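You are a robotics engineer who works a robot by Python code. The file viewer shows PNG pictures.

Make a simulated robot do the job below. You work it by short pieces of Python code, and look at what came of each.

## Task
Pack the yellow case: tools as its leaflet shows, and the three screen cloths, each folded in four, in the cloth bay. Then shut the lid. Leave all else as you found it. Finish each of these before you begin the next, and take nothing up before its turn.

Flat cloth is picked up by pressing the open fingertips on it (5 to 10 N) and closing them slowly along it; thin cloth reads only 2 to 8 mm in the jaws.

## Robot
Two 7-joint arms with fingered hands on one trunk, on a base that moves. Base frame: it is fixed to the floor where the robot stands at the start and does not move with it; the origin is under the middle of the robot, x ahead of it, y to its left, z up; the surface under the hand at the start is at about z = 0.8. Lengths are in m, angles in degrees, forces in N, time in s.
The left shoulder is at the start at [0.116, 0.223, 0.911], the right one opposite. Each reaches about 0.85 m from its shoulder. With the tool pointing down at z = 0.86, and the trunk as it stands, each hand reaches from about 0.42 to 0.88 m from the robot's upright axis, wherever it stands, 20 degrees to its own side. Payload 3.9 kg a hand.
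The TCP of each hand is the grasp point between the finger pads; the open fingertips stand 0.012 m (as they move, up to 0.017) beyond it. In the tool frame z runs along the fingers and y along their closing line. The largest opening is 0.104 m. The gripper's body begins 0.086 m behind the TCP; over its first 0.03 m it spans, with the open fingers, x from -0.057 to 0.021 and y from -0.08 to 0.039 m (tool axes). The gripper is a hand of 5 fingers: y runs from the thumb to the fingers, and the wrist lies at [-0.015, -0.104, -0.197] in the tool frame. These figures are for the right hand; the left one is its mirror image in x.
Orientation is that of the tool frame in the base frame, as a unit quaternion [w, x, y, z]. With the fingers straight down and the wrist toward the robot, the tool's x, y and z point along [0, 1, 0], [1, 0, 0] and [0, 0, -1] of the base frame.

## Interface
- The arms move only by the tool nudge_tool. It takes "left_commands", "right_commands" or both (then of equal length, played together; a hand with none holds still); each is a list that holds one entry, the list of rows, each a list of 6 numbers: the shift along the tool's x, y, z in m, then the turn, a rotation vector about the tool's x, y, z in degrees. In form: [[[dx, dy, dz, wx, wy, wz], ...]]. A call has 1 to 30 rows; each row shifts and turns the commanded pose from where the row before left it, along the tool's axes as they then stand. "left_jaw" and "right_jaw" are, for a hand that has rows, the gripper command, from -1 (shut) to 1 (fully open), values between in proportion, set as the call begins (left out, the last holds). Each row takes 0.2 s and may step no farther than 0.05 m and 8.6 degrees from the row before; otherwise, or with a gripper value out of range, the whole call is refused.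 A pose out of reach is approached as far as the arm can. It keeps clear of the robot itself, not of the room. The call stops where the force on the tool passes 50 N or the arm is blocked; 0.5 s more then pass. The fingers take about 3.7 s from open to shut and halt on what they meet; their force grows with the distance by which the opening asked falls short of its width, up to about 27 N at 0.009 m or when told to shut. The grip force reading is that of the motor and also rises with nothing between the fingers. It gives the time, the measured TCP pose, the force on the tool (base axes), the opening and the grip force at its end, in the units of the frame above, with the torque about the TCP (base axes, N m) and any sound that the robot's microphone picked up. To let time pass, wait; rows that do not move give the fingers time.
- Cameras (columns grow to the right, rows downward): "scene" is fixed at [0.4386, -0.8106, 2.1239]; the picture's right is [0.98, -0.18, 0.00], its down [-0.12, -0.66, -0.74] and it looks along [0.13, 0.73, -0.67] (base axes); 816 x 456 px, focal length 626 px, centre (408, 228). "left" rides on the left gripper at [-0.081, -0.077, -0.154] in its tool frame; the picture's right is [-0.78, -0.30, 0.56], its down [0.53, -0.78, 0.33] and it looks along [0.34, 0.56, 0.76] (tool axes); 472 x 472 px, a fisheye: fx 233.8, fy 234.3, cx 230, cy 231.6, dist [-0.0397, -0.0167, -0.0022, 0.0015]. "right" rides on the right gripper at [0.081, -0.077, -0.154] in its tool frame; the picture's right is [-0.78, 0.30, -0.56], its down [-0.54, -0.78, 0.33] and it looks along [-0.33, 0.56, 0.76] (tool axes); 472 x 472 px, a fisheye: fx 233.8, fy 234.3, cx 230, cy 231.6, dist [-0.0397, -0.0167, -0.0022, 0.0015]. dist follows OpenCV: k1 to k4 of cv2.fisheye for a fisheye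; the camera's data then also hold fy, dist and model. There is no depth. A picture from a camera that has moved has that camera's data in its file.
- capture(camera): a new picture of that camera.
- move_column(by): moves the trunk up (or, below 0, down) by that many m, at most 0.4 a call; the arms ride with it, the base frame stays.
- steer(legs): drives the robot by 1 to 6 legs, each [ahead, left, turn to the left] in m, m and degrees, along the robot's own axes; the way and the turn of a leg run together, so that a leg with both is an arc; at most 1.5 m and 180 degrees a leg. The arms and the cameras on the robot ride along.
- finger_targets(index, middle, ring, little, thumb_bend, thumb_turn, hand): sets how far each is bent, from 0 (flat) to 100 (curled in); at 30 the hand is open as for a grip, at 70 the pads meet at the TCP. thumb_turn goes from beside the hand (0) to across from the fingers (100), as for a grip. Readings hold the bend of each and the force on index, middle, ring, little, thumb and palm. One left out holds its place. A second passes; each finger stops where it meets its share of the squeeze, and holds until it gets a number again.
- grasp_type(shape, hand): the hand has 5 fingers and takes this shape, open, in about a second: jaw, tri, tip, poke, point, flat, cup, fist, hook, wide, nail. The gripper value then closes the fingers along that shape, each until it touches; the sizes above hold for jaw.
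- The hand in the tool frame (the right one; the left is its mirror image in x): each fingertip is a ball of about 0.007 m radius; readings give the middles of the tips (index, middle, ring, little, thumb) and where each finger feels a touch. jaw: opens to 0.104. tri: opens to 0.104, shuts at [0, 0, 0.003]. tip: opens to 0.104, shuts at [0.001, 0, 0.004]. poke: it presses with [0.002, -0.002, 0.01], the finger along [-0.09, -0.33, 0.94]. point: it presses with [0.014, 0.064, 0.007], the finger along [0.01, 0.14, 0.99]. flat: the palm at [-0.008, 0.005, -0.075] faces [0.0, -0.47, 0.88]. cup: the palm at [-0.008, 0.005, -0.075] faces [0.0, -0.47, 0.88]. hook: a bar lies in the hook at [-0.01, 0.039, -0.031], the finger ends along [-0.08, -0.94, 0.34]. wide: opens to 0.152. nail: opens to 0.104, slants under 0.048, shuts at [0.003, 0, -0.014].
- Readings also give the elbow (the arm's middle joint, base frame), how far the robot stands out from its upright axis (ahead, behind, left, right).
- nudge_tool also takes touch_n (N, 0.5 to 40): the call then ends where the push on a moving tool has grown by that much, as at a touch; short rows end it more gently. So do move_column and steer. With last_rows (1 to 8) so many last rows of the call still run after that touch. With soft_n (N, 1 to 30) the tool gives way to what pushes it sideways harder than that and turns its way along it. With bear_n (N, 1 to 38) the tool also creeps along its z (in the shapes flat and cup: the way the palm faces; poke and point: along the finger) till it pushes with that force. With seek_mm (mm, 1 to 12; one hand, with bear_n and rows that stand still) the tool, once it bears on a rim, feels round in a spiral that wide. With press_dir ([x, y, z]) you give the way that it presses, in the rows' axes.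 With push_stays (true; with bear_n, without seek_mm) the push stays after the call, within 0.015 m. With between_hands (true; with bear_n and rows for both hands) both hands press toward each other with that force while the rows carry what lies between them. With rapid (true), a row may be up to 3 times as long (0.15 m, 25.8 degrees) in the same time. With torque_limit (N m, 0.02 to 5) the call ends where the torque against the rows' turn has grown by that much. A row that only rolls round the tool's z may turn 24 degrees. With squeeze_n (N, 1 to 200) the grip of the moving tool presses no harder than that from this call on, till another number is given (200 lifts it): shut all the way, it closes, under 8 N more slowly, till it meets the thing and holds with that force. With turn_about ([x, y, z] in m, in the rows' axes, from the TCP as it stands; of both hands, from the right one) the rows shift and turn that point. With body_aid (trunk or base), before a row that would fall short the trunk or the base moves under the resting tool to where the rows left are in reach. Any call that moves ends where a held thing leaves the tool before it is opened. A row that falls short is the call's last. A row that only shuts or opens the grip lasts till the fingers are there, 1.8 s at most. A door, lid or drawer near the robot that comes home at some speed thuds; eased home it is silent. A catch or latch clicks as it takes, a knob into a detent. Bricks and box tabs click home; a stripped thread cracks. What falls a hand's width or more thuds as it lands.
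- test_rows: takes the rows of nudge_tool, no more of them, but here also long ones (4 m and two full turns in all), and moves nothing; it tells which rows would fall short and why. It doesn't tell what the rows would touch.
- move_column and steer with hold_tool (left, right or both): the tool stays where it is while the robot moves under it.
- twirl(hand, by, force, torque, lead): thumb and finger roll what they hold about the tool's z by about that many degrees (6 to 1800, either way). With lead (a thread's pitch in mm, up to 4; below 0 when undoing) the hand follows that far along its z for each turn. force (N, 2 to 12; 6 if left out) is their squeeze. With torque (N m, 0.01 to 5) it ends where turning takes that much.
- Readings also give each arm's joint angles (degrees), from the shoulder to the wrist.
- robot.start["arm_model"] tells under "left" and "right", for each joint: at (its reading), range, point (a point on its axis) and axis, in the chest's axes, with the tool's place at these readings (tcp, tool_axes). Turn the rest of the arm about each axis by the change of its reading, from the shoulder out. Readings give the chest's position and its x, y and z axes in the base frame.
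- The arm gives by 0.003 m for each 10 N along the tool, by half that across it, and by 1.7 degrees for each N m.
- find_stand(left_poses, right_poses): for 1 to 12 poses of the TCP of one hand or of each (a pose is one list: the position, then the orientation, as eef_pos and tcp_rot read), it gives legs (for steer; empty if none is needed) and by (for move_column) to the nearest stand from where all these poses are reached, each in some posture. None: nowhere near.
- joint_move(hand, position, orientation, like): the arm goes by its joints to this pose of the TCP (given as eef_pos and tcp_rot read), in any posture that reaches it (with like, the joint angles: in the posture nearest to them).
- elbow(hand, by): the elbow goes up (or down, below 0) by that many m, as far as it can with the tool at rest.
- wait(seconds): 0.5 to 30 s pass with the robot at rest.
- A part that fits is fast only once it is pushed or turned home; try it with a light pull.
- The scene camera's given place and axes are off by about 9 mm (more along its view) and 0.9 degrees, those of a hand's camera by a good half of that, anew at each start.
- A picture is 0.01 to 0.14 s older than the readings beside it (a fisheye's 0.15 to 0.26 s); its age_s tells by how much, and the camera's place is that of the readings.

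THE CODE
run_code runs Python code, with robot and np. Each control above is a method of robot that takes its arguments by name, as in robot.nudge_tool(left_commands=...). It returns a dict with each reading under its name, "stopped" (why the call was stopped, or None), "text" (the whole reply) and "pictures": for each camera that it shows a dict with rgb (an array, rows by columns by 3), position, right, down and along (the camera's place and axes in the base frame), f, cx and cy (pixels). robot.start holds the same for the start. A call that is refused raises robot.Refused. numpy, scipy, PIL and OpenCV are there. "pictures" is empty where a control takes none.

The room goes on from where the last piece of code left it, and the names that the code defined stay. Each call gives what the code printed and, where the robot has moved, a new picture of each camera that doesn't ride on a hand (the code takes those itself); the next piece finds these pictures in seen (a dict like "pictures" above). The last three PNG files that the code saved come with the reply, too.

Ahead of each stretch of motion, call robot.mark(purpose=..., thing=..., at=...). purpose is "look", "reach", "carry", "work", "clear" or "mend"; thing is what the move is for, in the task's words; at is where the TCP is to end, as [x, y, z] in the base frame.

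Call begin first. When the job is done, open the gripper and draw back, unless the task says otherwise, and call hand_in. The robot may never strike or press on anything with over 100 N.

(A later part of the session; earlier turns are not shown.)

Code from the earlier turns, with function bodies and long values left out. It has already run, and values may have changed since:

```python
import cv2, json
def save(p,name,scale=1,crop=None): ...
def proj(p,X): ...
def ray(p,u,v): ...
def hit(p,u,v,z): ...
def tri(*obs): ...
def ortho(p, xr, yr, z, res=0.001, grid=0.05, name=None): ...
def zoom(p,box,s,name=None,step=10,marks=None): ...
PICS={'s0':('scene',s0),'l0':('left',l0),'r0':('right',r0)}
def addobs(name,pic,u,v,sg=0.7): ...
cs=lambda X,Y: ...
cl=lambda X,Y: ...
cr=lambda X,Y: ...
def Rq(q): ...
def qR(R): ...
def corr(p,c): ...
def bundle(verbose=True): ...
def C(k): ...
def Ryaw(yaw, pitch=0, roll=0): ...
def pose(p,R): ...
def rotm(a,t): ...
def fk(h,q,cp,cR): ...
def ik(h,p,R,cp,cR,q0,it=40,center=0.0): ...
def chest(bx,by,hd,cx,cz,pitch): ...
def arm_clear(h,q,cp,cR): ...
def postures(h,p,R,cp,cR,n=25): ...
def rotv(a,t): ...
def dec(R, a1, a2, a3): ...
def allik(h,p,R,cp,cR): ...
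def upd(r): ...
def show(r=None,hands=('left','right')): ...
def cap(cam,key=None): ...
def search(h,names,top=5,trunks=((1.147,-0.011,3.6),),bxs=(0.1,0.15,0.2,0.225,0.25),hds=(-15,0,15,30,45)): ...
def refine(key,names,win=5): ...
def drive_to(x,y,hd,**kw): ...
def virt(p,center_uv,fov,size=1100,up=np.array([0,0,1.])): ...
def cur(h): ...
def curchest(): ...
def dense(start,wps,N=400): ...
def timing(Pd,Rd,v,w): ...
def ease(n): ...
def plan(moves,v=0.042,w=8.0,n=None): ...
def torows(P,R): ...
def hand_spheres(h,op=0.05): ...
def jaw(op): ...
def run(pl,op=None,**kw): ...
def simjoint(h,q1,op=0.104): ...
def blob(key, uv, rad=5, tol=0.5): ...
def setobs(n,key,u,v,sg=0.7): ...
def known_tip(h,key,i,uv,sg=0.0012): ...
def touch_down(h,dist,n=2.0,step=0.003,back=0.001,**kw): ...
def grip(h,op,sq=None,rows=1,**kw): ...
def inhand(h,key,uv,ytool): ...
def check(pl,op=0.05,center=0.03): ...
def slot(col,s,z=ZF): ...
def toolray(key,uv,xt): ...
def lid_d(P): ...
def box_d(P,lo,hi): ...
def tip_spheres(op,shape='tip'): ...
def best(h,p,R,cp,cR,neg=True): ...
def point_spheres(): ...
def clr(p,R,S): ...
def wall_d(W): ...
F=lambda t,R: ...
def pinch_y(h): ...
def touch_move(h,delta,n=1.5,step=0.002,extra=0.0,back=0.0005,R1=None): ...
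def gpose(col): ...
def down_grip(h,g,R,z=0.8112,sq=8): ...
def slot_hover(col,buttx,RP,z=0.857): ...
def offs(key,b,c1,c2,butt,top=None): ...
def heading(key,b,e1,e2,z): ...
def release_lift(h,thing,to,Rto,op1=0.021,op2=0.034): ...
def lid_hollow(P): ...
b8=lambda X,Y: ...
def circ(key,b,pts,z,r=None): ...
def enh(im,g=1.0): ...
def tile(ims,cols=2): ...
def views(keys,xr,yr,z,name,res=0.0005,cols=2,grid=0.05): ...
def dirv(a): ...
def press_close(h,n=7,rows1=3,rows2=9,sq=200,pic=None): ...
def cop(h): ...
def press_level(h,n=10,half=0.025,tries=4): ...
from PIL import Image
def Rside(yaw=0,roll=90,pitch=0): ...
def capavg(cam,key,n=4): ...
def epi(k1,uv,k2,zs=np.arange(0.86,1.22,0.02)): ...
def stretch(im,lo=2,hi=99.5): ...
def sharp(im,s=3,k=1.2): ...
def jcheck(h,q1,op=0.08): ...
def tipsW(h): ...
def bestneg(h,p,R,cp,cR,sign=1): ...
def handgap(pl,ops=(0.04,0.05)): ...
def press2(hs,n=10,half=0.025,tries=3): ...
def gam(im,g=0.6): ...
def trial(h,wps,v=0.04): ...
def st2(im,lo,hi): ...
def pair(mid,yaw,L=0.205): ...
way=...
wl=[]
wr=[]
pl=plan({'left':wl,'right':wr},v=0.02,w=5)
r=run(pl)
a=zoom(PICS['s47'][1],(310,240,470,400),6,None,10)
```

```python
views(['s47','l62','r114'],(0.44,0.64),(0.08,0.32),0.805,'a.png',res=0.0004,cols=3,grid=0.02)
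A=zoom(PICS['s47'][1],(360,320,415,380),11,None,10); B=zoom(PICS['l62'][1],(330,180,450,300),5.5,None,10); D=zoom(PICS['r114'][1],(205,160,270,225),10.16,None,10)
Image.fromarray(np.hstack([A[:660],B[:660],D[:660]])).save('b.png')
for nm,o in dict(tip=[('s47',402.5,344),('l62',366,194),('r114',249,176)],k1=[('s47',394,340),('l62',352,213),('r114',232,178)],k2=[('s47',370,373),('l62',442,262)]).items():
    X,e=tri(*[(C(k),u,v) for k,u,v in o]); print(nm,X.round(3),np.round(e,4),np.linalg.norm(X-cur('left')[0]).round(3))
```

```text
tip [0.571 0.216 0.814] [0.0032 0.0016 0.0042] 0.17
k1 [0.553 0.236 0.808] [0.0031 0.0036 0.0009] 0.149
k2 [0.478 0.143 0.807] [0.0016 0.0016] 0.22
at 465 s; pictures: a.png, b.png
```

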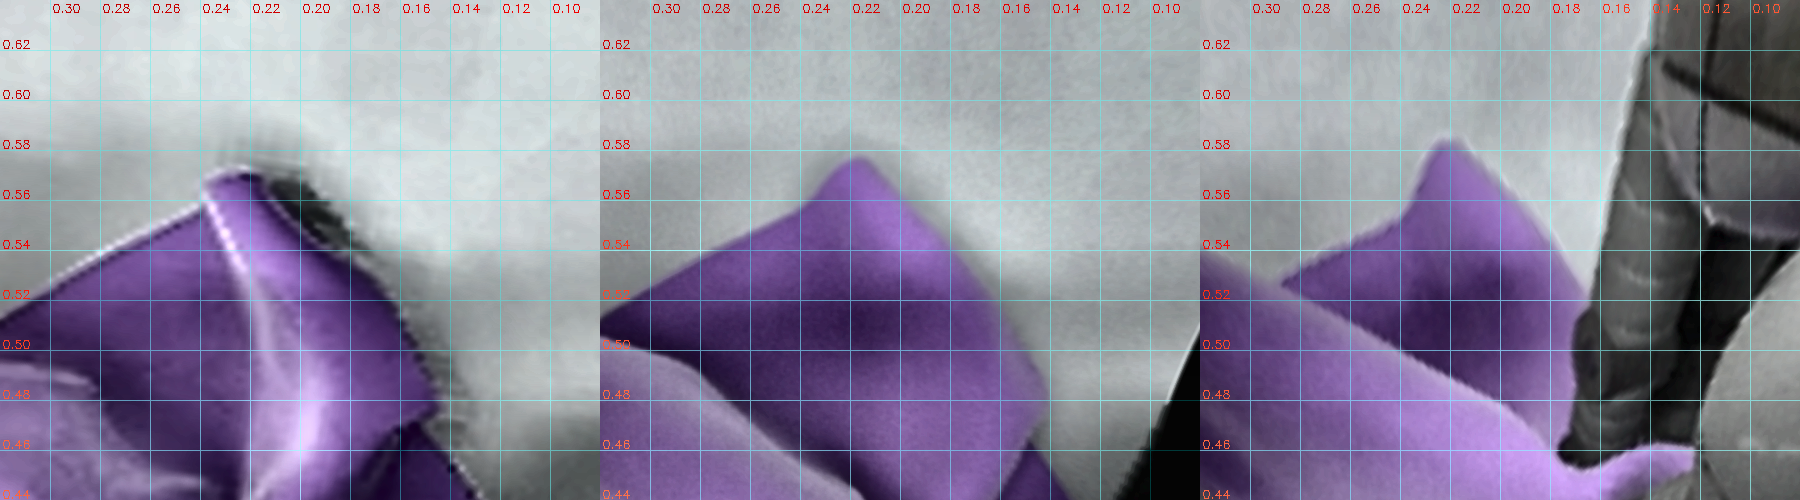

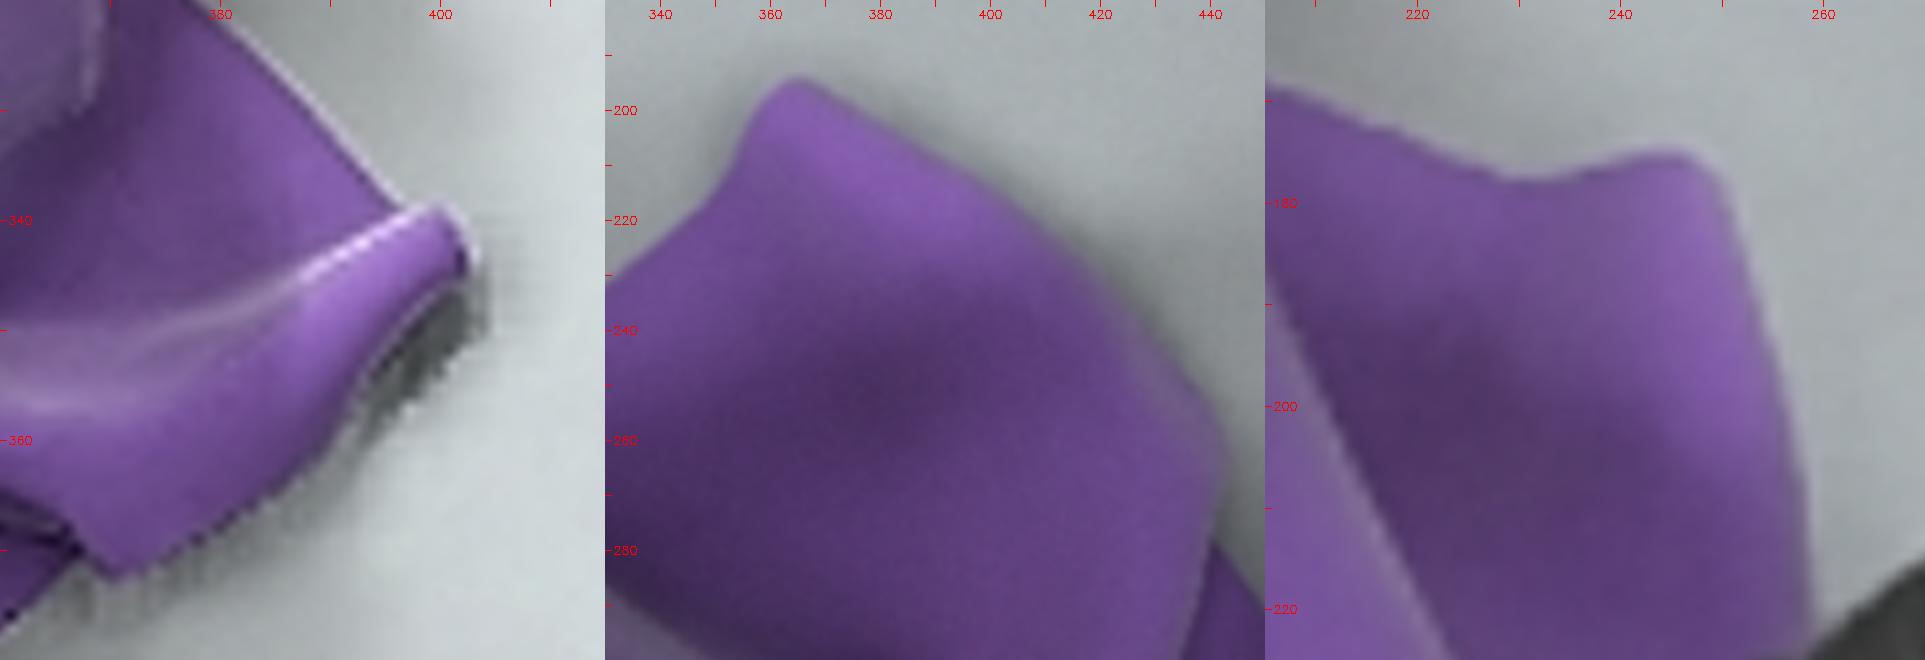

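```python
capavg('scene','s47',12)
Z=zoom(PICS['s47'][1],(378,332,410,366),28,None,4)
rgb=PICS['s47'][1]['rgb'][332:366,378:410]
N=cv2.resize(rgb,None,fx=28,fy=28,interpolation=cv2.INTER_NEAREST)
Image.fromarray(np.hstack([gam(Z,0.7),gam(N,0.7)])).save('a.png')
Image.fromarray(zoom(PICS['s40'][1],(440,360,490,410),16,None,10)).save('b.png')
```

```text
at 465 s; pictures: a.png, b.png
```

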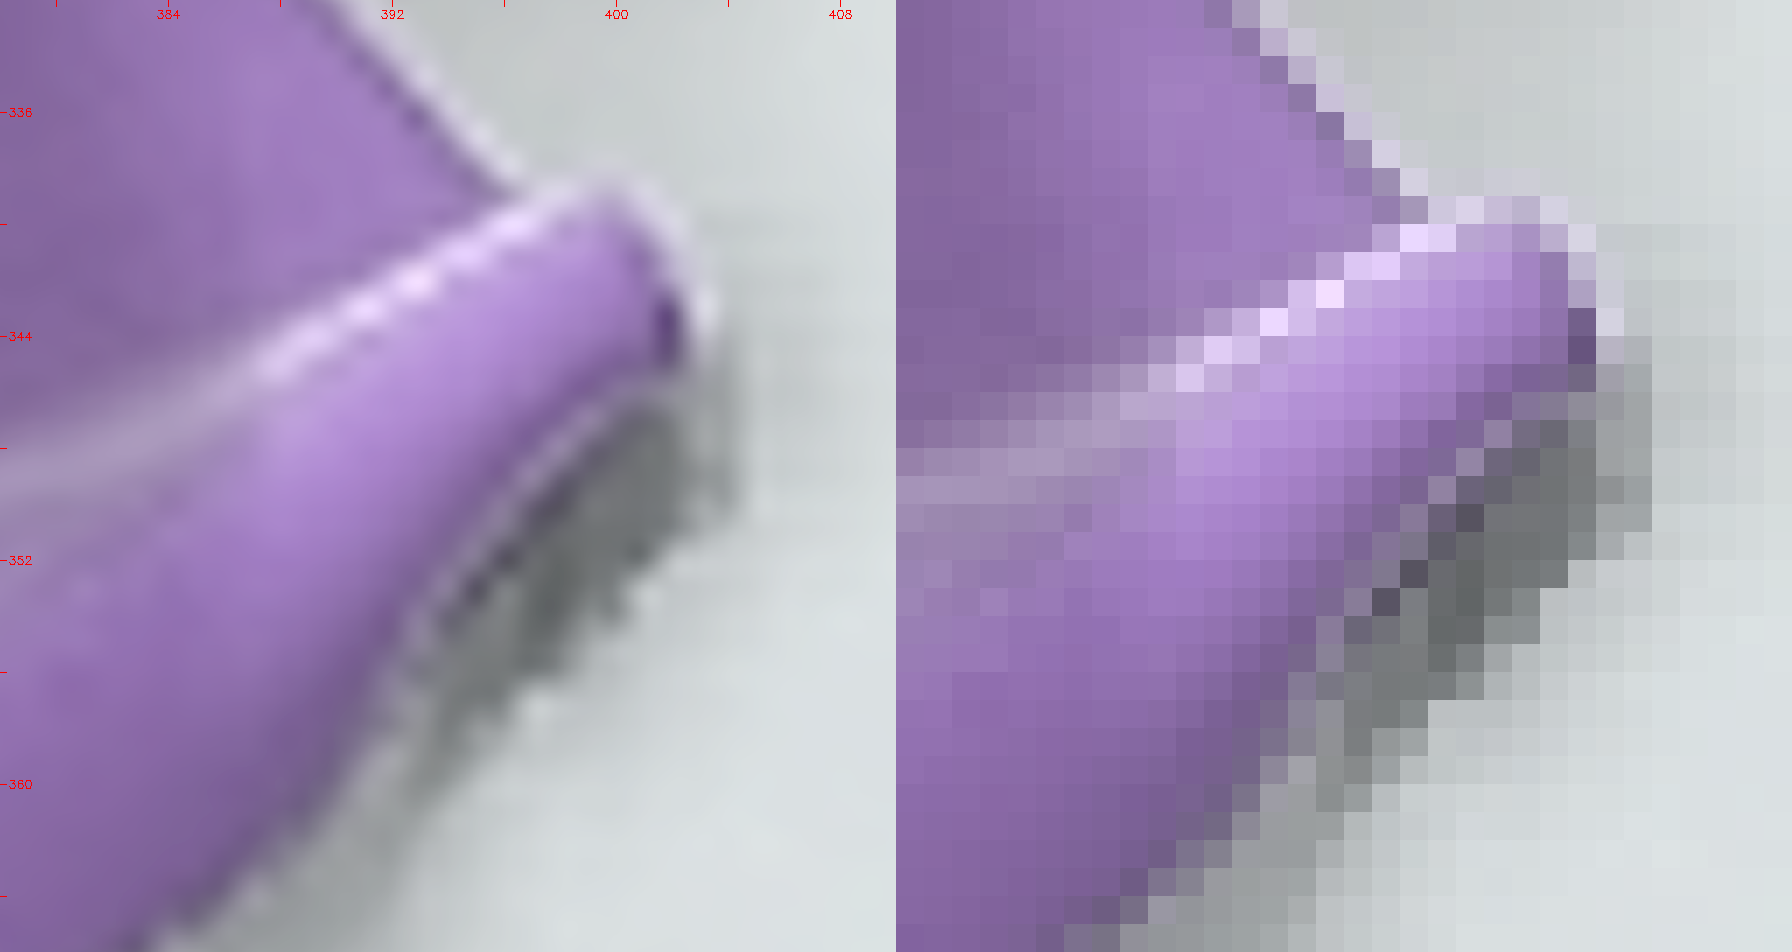

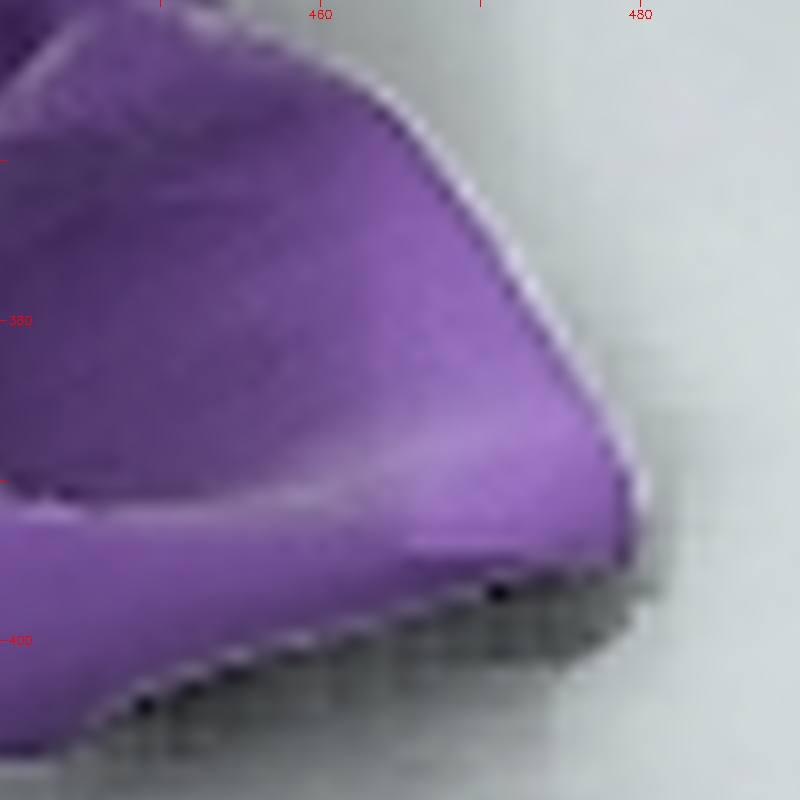

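```python
Z=zoom(PICS['r113'][1],(115,245,225,320),14,None,10)
Image.fromarray(np.vstack([Z])).save('a.png')
Image.fromarray(gam(zoom(PICS['r112'][1],(140,260,290,340),10,None,10),0.6)).save('b.png')
```

```text
at 465 s; pictures: a.png, b.png
```

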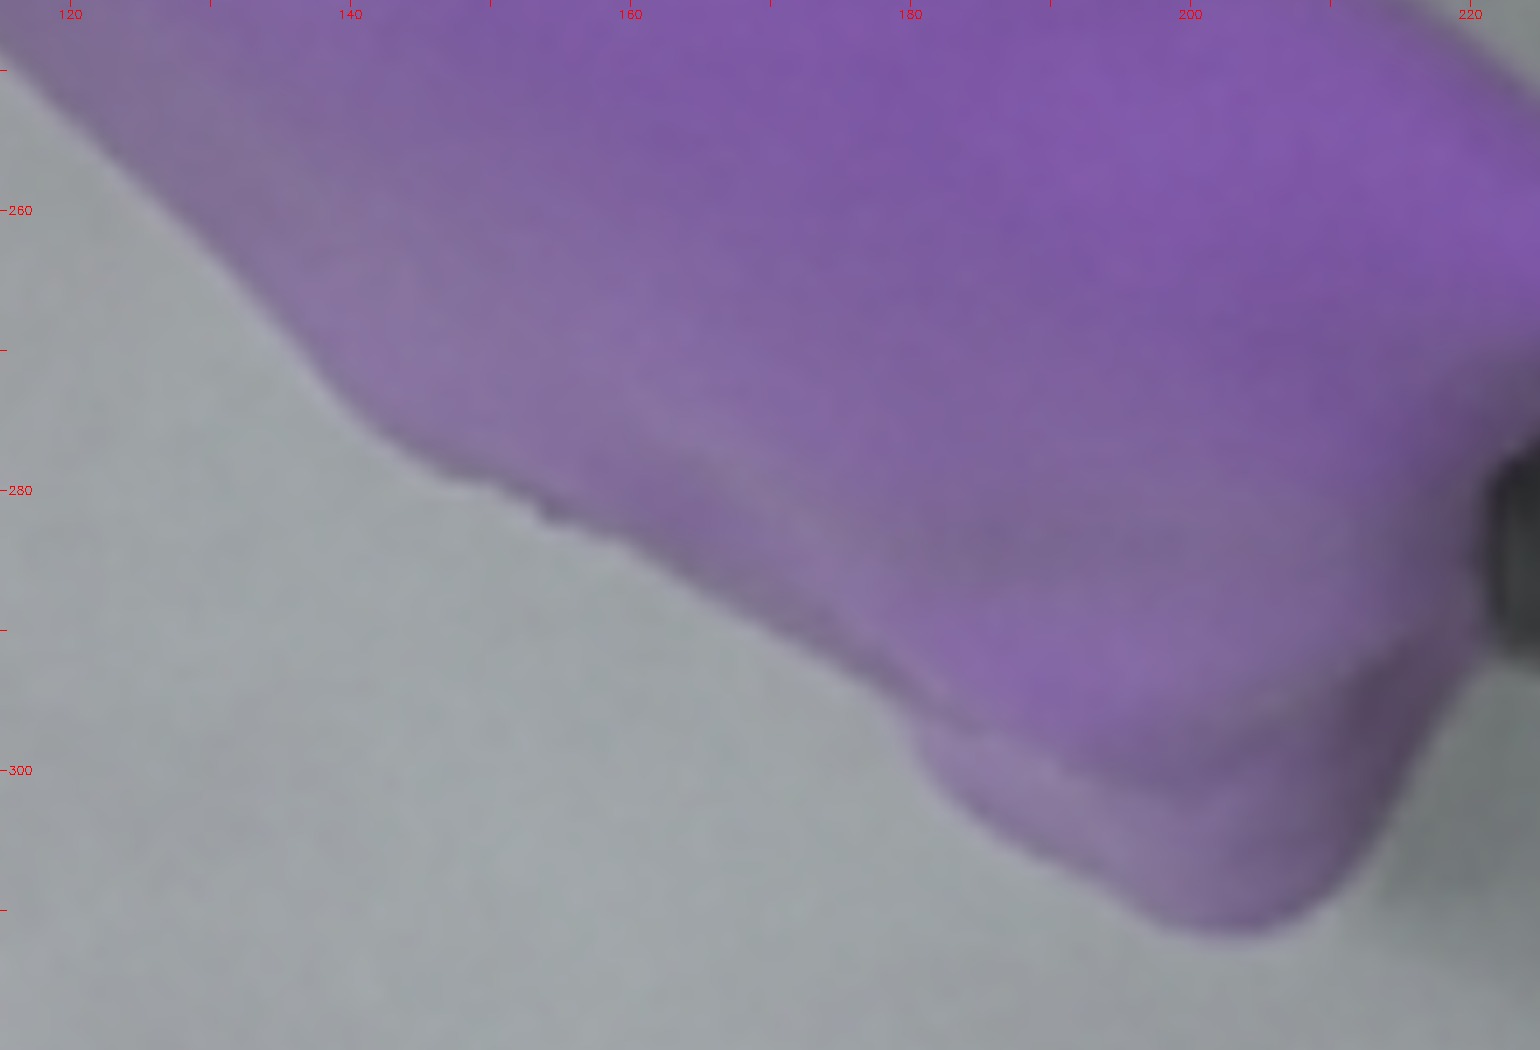

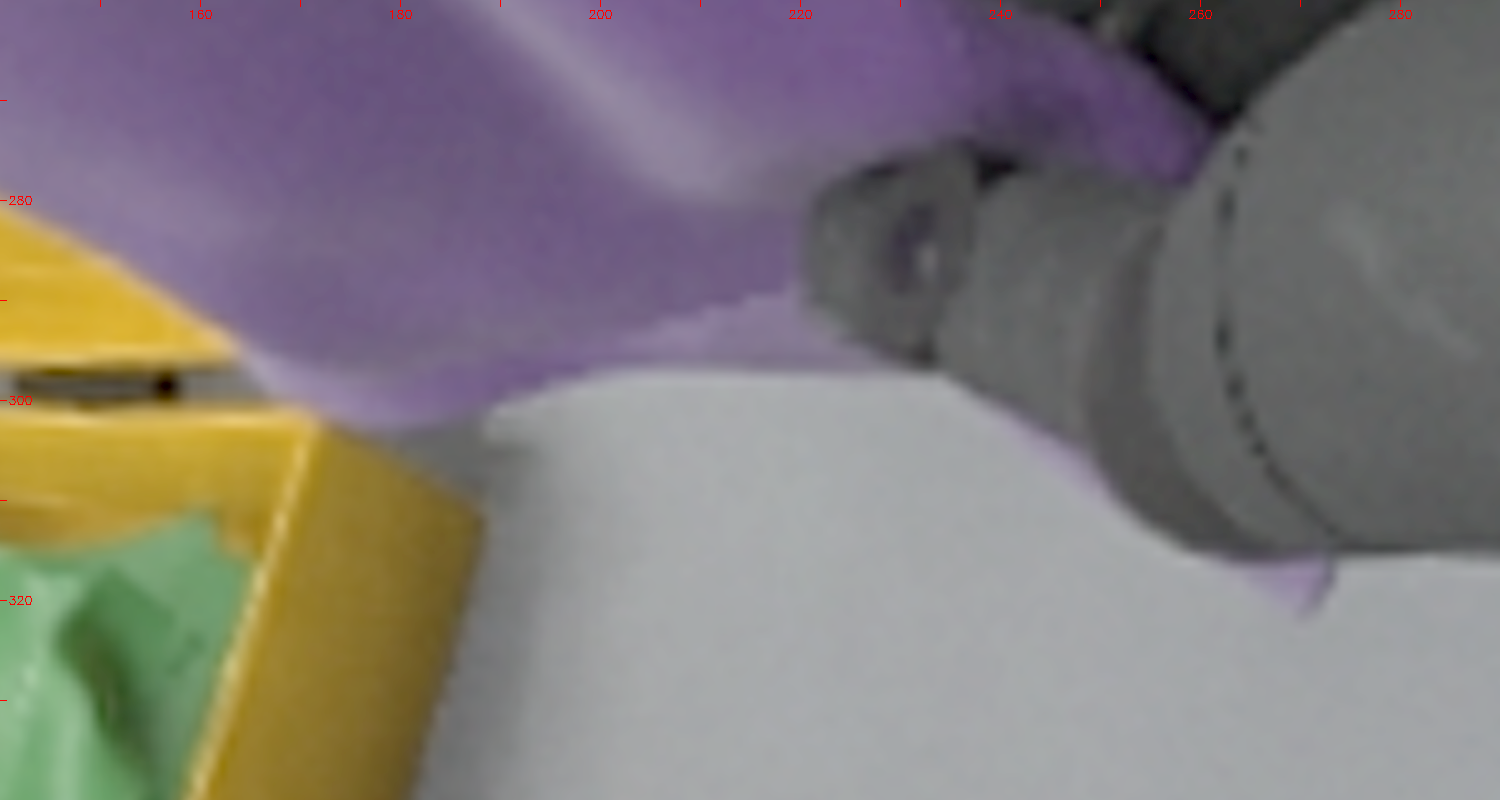

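```python
pR,RR=cur('right')
plR=plan({'right':[(np.array([0.45,0.14,0.905]),Ryaw(25,0,6)),(np.array([0.545,0.15,0.915]),Ryaw(42,0,0))]},v=0.03,w=6)['right']
k=5
PRr=np.vstack([np.repeat(pR[None],k,0),plR[0]]); RRr=np.concatenate([np.repeat(RR[None],k,0),plR[1]])
plL=plan({'left':[(np.array([0.468,0.372,0.90]),Ryaw(21,0,0)),(np.array([0.44,0.39,0.925]),Ryaw(22,0,0))]},n=len(PRr)-1)['left']
pl={'left':plL,'right':(PRr,RRr)}
print(len(PRr),len(plL[0])); print(check(pl,0.036),handgap(pl,(0,0.036)).round(3))
```

```text
14 14
left rows 13 ok True jmargin 10 arm-lid 0.200 hand-lid 0.119 (row 0) zmin 0.873 wall 0.407 elbz 1.19 q [106.0, 53.0, -109.0, 134.0, 53.0, -87.0, 106.0] elb [0.26 0.65 1.19]
right rows 13 ok True jmargin 9 arm-lid 0.345 hand-lid 0.279 (row 13) zmin 0.871 wall 0.333 elbz 1.04 q [82.0, 33.0, -81.0, 102.0, 63.0, -62.0, 31.0] elb [ 0.35 -0.21  1.09]
test: every row is in reach
True [0.074 0.076 0.079 0.083 0.087 0.088 0.082 0.075 0.071 0.066 0.065 0.068
 0.072 0.075]
at 465 s; pictures: scene
```

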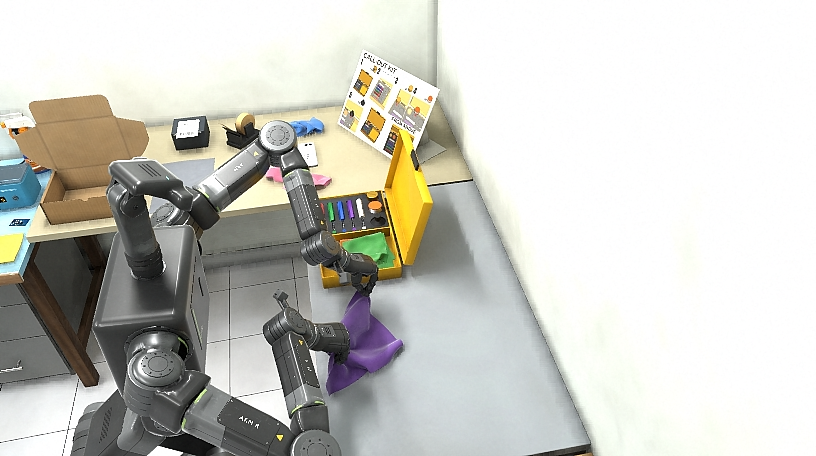

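```python
robot.mark(purpose='reach',thing='purple screen cloth',at=[0.545,0.15,0.915])
r=run(pl,{'right':0.036}); show(r)
capavg('scene','s48',2); capavg('left','l63',2); capavg('right','r115',2)
capavg('scene','s48',4); capavg('left','l63',3); capavg('right','r115',4)
a=zoom(PICS['s48'][1],(300,250,440,390),7,None,10)
Image.fromarray(a).save('a.png')
Image.fromarray(tile([zoom(PICS['l63'][1],(0,0,472,472),2,None,20),gam(zoom(PICS['r115'][1],(0,0,472,472),2,None,20),0.8)],2)).save('b.png')
```

```text
t 468.6 stopped None base [0.035, 0.1757, 1.2] chest [0.024, 0.1734, 1.1471]
left [0.4402, 0.3897, 0.9247] yaw 21.8 z [ 0.  0. -1.] F [0.0, 0.3, -0.6] open 0.0 gf 27.4 ff [0.1, 0.0, 0.1, 0.0, 0.0, 0.0] 
   q [117.7, 49.4, -122.5, 134.7, 54.7, -80.4, 110.9] elb [0.264, 0.639, 1.228]
right [0.5453, 0.1512, 0.9146] yaw 42.0 z [ 0.   -0.01 -1.  ] F [-0.1, -0.2, 0.2] open 0.0354 gf 0.0 ff [0.1, 0.1, 0.1, 0.0, 0.1, 0.1] 
   q [83.1, 32.9, -82.2, 102.1, 63.2, -61.6, 31.5] elb [0.352, -0.205, 1.096]
at 469 s; pictures: scene, a.png, b.png
```

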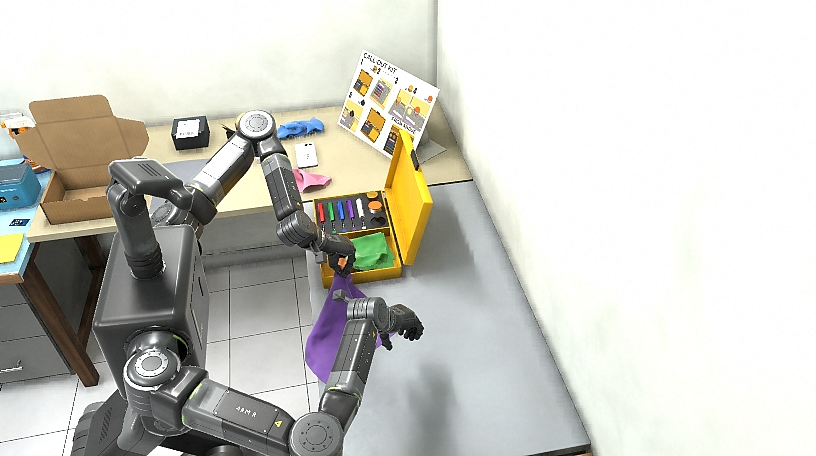

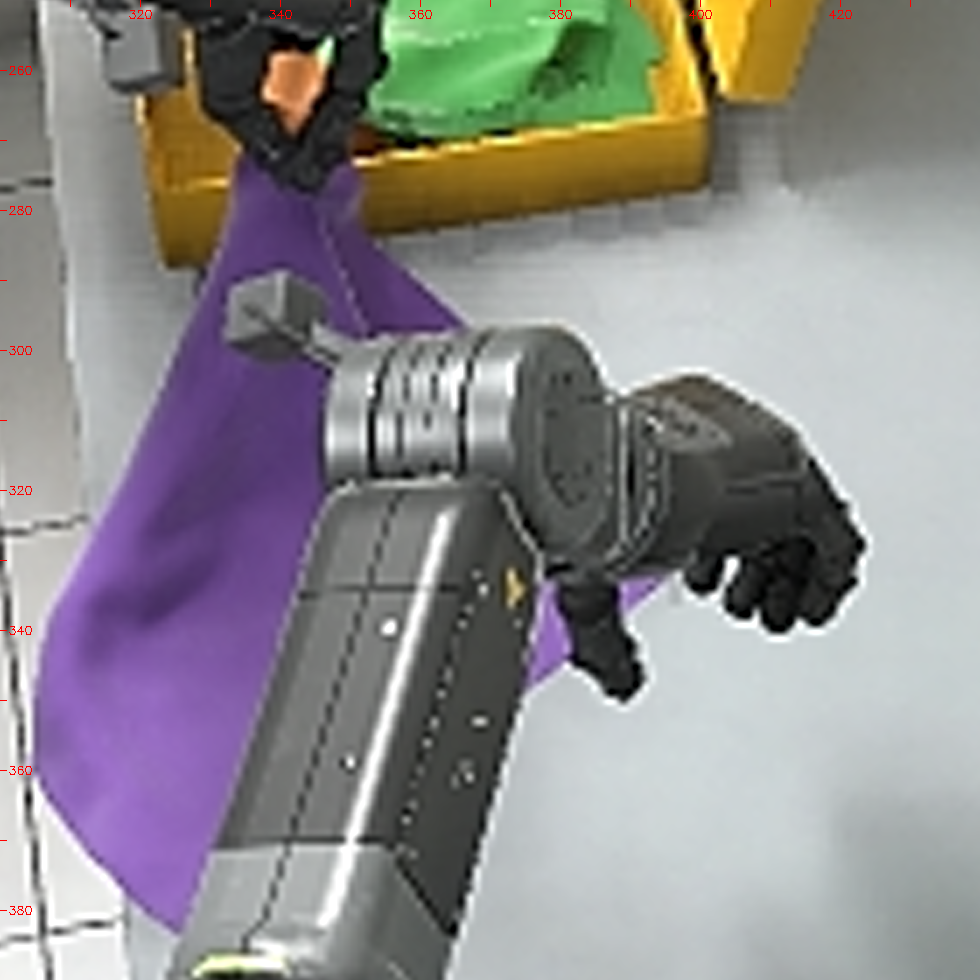

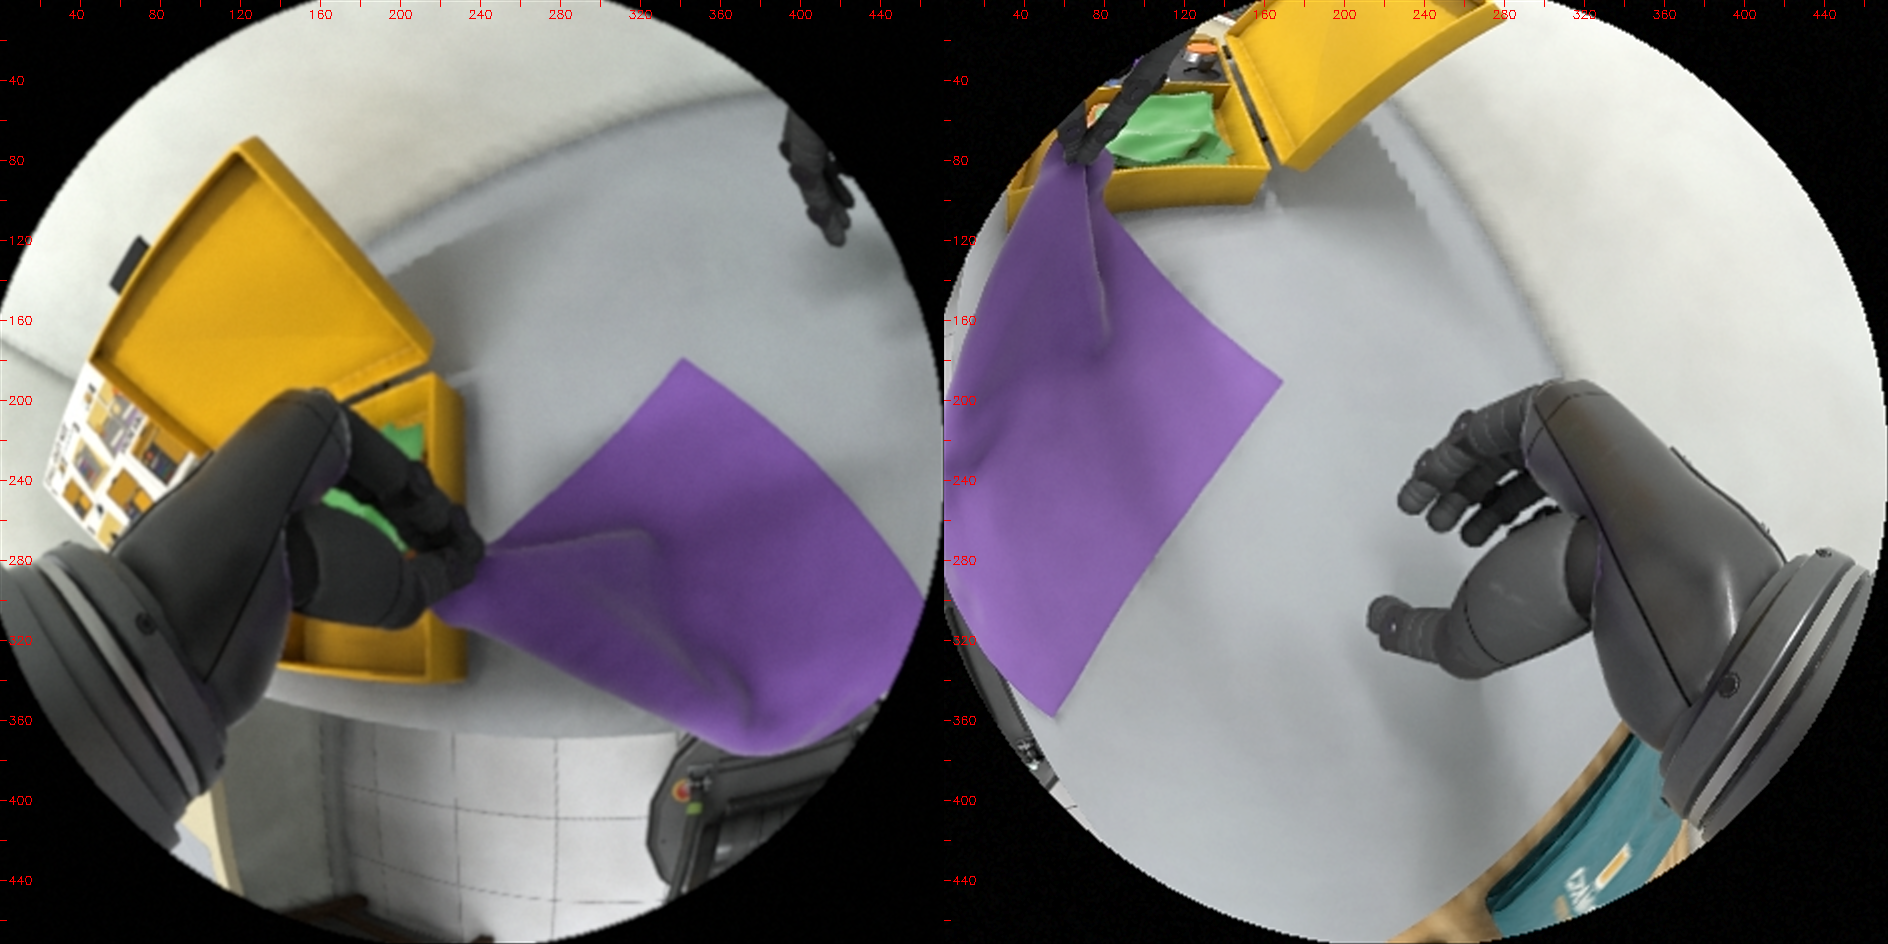

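```python
for k,pts in (('r115',dict(P2=(169.5,190.5),he=(125,160),se=(120,258),B=(56,359))),('l63',dict(P2=(341.5,178.5),he=(300,222),se=(400,222)))):
    print(k,{n:hit(C(k),*uv,0.802).round(4).tolist() for n,uv in pts.items()})
print(tri((C('r115'),169.5,190.5),(C('l63'),341.5,178.5)))
views(['l63','r115'],(0.44,0.60),(0.17,0.35),0.802,'a.png',res=0.00025,cols=2,grid=0.02)
```

```text
r115 {'P2': [0.582, 0.2831, 0.802], 'he': [0.5301, 0.3407, 0.802], 'se': [0.4889, 0.2124, 0.802], 'B': [0.3672, 0.1295, 0.802]}
l63 {'P2': [0.5831, 0.2823, 0.802], 'he': [0.5335, 0.3535, 0.802], 'se': [0.501, 0.2176, 0.802]}
(array([0.58105239, 0.28217248, 0.80445157]), [0.00036827814693628875, 0.00036827814693613463])
at 469 s; pictures: a.png
```

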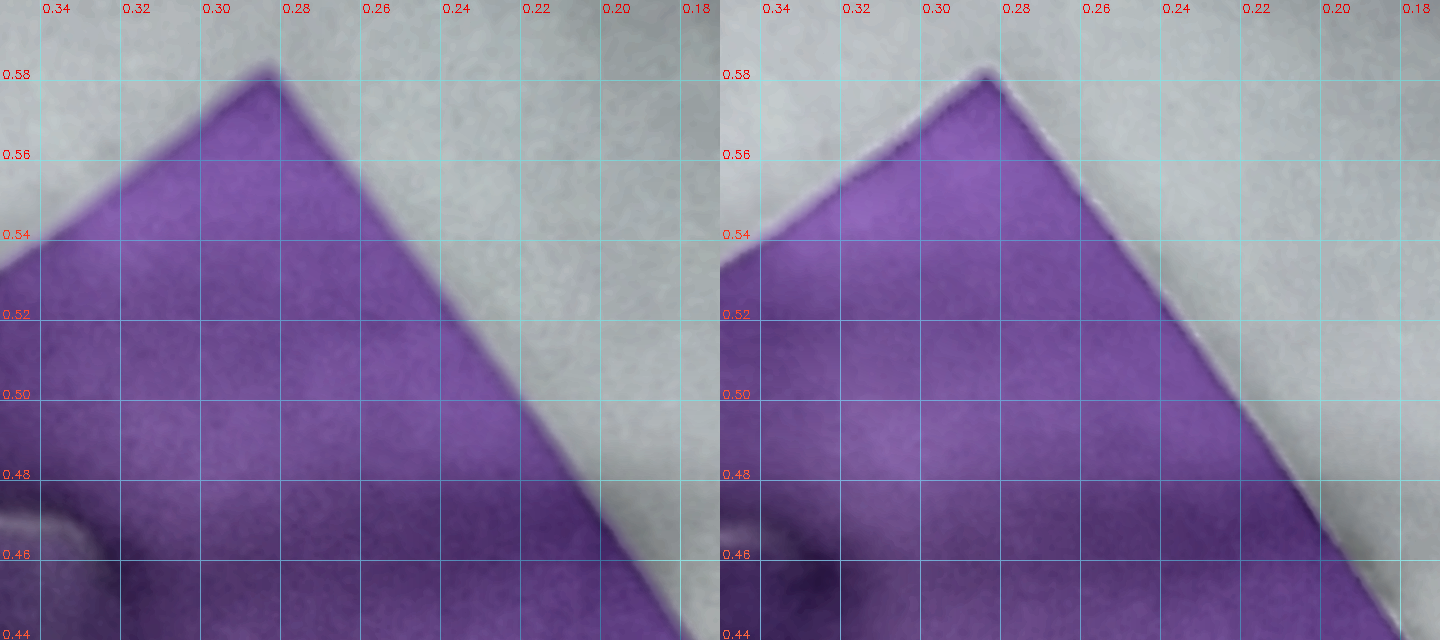

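```python
P2=np.array([0.5825,0.2825,0]); vv=dirv(217.3); hh=dirv(127.3)
G=P2+0.038*vv+0.024*hh; print(G)
pL,_=cur('left')
for psiL in (22,8,-2):
    pl=plan({'left':[(pL+np.array([0.0,0.0,0.0005]),Ryaw(psiL))],'right':[(np.array([0.542,0.245,0.875]),Ryaw(38,-0.3)),(np.r_[G[:2],0.828],Ryaw(37,-0.3))]},v=0.025,w=5)
    print(check(pl,0.036),handgap(pl,(0,0.036)).round(3))
```

```text
[0.53772829 0.2785638  0.        ]
left rows 8 ok True jmargin 9 arm-lid 0.240 hand-lid 0.161 (row 8) zmin 0.913 wall 0.459 elbz 1.19 q [109.0, 52.0, -112.0, 134.0, 54.0, -86.0, 107.0] elb [0.26 0.65 1.19]
right rows 8 ok True jmargin 34 arm-lid 0.222 hand-lid 0.153 (row 8) zmin 0.816 wall 0.333 elbz 1.04 q [74.0, 11.0, -86.0, 88.0, 45.0, -61.0, 47.0] elb [ 0.37 -0.09  1.04]
test: every row is in reach
True [0.072 0.059 0.038 0.019 0.006 0.001 0.014 0.029 0.032]
left rows 8 ok True jmargin 8 arm-lid 0.237 hand-lid 0.156 (row 8) zmin 0.913 wall 0.458 elbz 1.19 q [109.0, 58.0, -112.0, 136.0, 51.0, -76.0, 92.0] elb [0.24 0.67 1.19]
right rows 8 ok True jmargin 34 arm-lid 0.222 hand-lid 0.153 (row 8) zmin 0.816 wall 0.333 elbz 1.04 q [74.0, 11.0, -86.0, 88.0, 45.0, -61.0, 47.0] elb [ 0.37 -0.09  1.04]
test: every row is in reach
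True [0.072 0.06  0.043 0.028 0.017 0.014 0.024 0.036 0.044]
left rows 8 ok True jmargin 8 arm-lid 0.233 hand-lid 0.149 (row 8) zmin 0.913 wall 0.457 elbz 1.18 q [109.0, 62.0, -113.0, 135.0, 52.0, -68.0, 80.0] elb [0.22 0.68 1.18]
right rows 8 ok True jmargin 34 arm-lid 0.222 hand-lid 0.153 (row 8) zmin 0.816 wall 0.333 elbz 1.04 q [74.0, 11.0, -86.0, 88.0, 45.0, -61.0, 47.0] elb [ 0.37 -0.09  1.04]
test: every row is in reach
True [0.072 0.061 0.046 0.035 0.026 0.024 0.034 0.046 0.053]
at 469 s; pictures: scene
```

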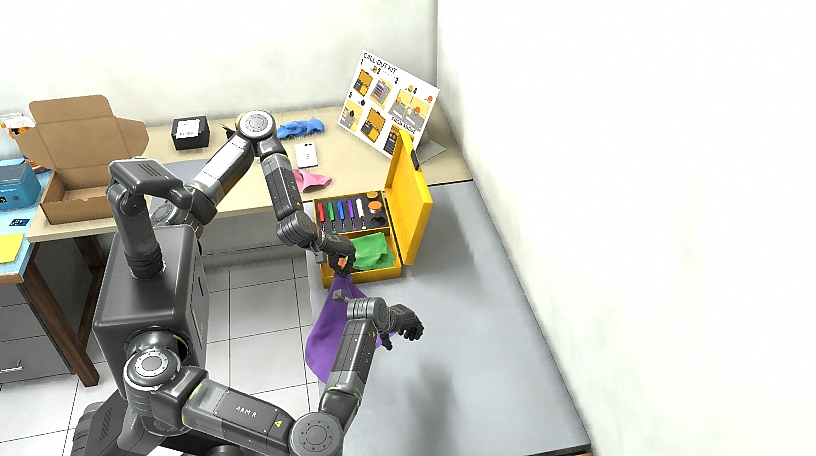

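```python
pl=plan({'left':[(pL+np.array([0.0,0.0,0.0005]),Ryaw(-4))],'right':[(np.array([0.546,0.185,0.865]),Ryaw(40,-0.3)),(np.array([0.543,0.235,0.836]),Ryaw(38,-0.3)),(np.r_[G[:2],0.826],Ryaw(37,-0.3))]},v=0.022,w=5)
ok=check(pl,0.036); g=handgap(pl,(0,0.036)); print(g.round(3))
if ok and g.min()>0.04:
    robot.mark(purpose='reach',thing='purple screen cloth',at=[0.538,0.279,0.812])
    r=run(pl); show(r)
    capavg('left','l64',2); capavg('right','r116',2); capavg('right','r116',3)
    im=ortho(C('r116'),(0.46,0.62),(0.20,0.36),0.802,res=0.0002,grid=0.02)
    for t in tipsW('right'): cv2.circle(im,(int((0.36-t[1])/0.0002),int((0.62-t[0])/0.0002)),35,(255,255,0),2)
    Image.fromarray(np.hstack([im,cv2.resize(PICS['r116'][1]['rgb'],(800,800),interpolation=cv2.INTER_CUBIC)[:im.shape[0]]])).save('a.png')
```

```text
left rows 9 ok True jmargin 8 arm-lid 0.232 hand-lid 0.148 (row 9) zmin 0.913 wall 0.455 elbz 1.18 q [108.0, 63.0, -112.0, 135.0, 52.0, -67.0, 77.0] elb [0.21 0.68 1.18]
right rows 9 ok True jmargin 34 arm-lid 0.221 hand-lid 0.153 (row 9) zmin 0.814 wall 0.332 elbz 1.03 q [73.0, 11.0, -85.0, 87.0, 44.0, -62.0, 46.0] elb [ 0.37 -0.09  1.03]
test: every row is in reach
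[0.072 0.071 0.07  0.07  0.066 0.062 0.059 0.057 0.057 0.056]
t 471.1 stopped None base [0.035, 0.1757, 1.2] chest [0.0239, 0.1744, 1.1474]
left [0.4409, 0.3889, 0.9249] yaw -4.3 z [-0. -0. -1.] F [0.3, 0.2, -0.5] open 0.0 gf 27.1 ff [0.1, 0.1, 0.0, 0.1, 0.1, 0.0] 
   q [117.9, 60.3, -122.9, 134.8, 52.4, -62.3, 80.4] elb [0.218, 0.676, 1.209]
right [0.5373, 0.2791, 0.8268] yaw 37.1 z [-0.  0. -1.] F [-0.2, -0.4, 0.1] open 0.0354 gf 0.0 ff [0.0, 0.0, 0.0, 0.1, 0.0, 0.0] 
   q [74.5, 11.3, -87.0, 87.3, 45.4, -60.7, 47.2] elb [0.375, -0.088, 1.041]
at 472 s; pictures: scene, a.png
```

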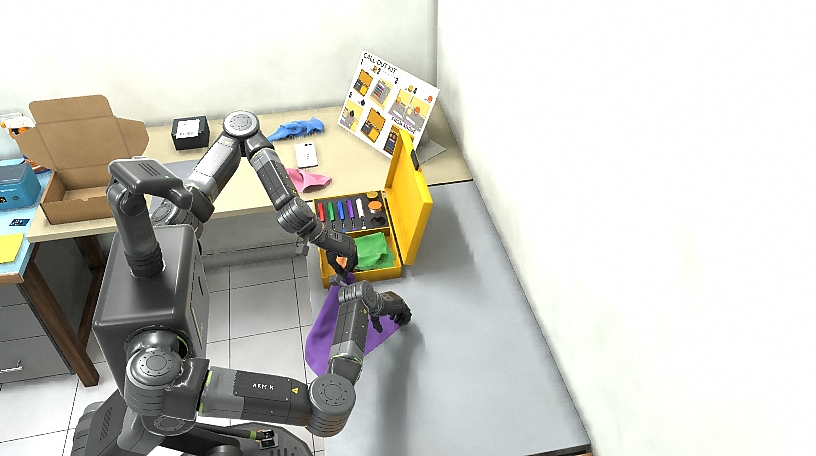

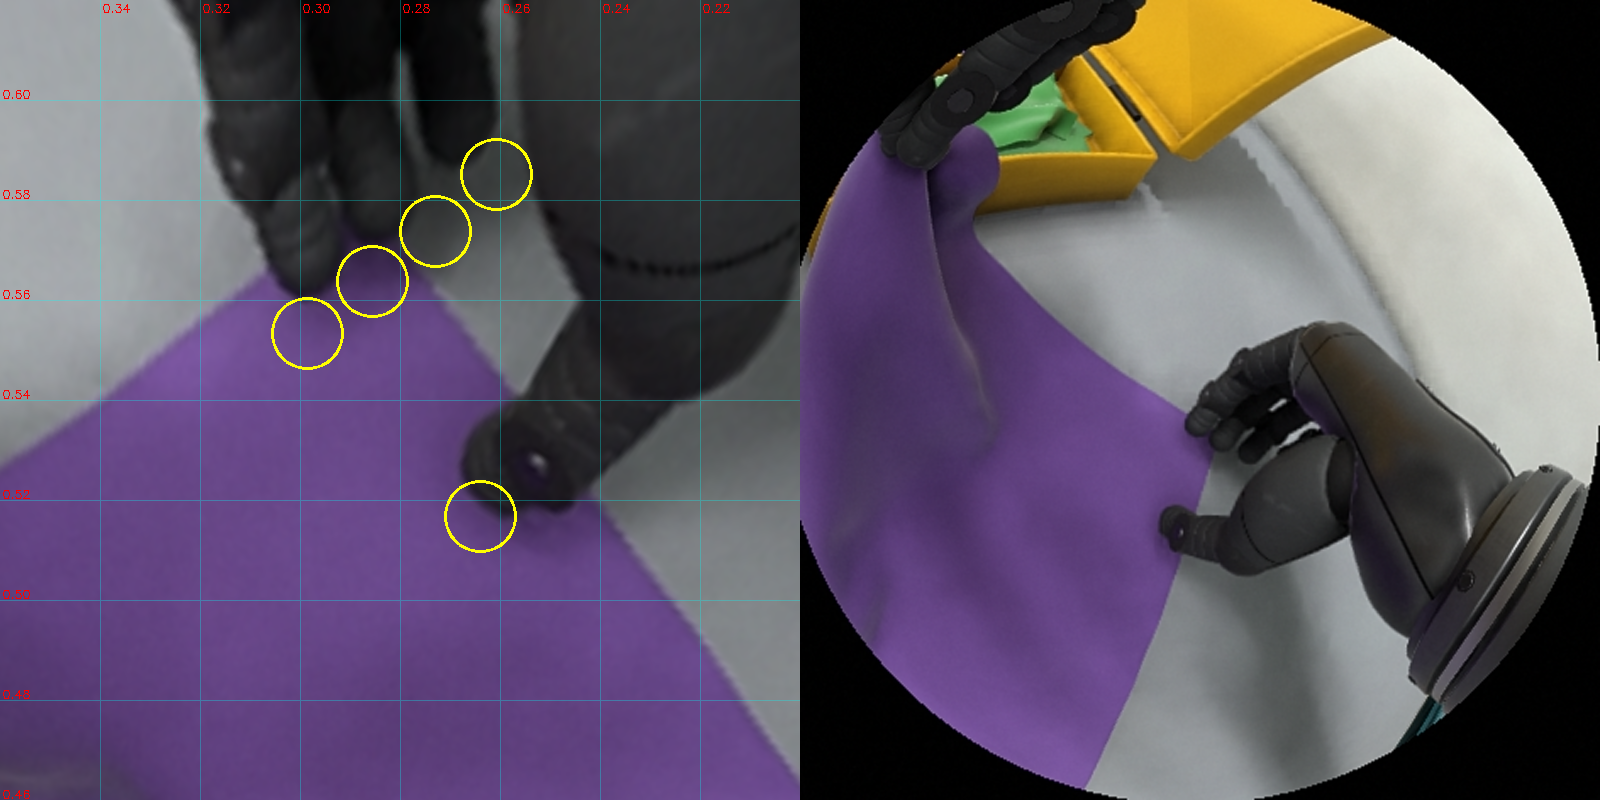

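```python
robot.mark(purpose='reach',thing='purple screen cloth',at=[0.534,0.282,0.812])
r=touch_move('right',0.005*hh+0.001*vv+np.array([0,0,-0.011]),n=2,step=0.003,extra=0.006,back=0)
show(r,('right',))
r=press_level('right',10,0.025,tries=2); show(r,('right',))
capavg('right','r117',2); Image.fromarray(zoom(PICS['r117'][1],(150,200,330,380),5,None,10)).save('a.png')
```

```text
t 474.0 stopped stopped in row 7 (right hand): the force on the tool changed by as much as was asked; the commanded pose now lies on the row's line, as far along as the tool got base [0.035, 0.1757, 1.2] chest [0.0238, 0.1744, 1.1473]
right [0.5336, 0.283, 0.813] yaw 37.1 z [-0.    0.01 -1.  ] F [0.1, -0.5, 1.5] open 0.0356 gf 0.1 ff [0.0, 0.1, 0.0, 0.0, 0.1, 0.1] 
   q [72.9, 10.7, -87.6, 86.6, 43.5, -59.9, 47.9] elb [0.373, -0.084, 1.032]
cop y -0.015 x 0.001 F 10.0 [0.5335 0.2832 0.8126]
cop y -0.018 x 0.001 F 9.4 [0.5332 0.2829 0.8124]
t 476.9 stopped None base [0.035, 0.1757, 1.2] chest [0.0226, 0.1741, 1.1474]
right [0.5337, 0.2841, 0.8125] yaw 37.2 z [-0.01  0.   -1.  ] F [-0.4, -1.2, 10.6] open 0.0361 gf 0.1 ff [0.1, 0.0, 0.1, 0.0, 0.0, 0.0] 
   q [72.9, 10.3, -87.5, 85.9, 43.8, -59.8, 47.4] elb [0.373, -0.082, 1.031]
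at 477 s; pictures: scene, a.png
```

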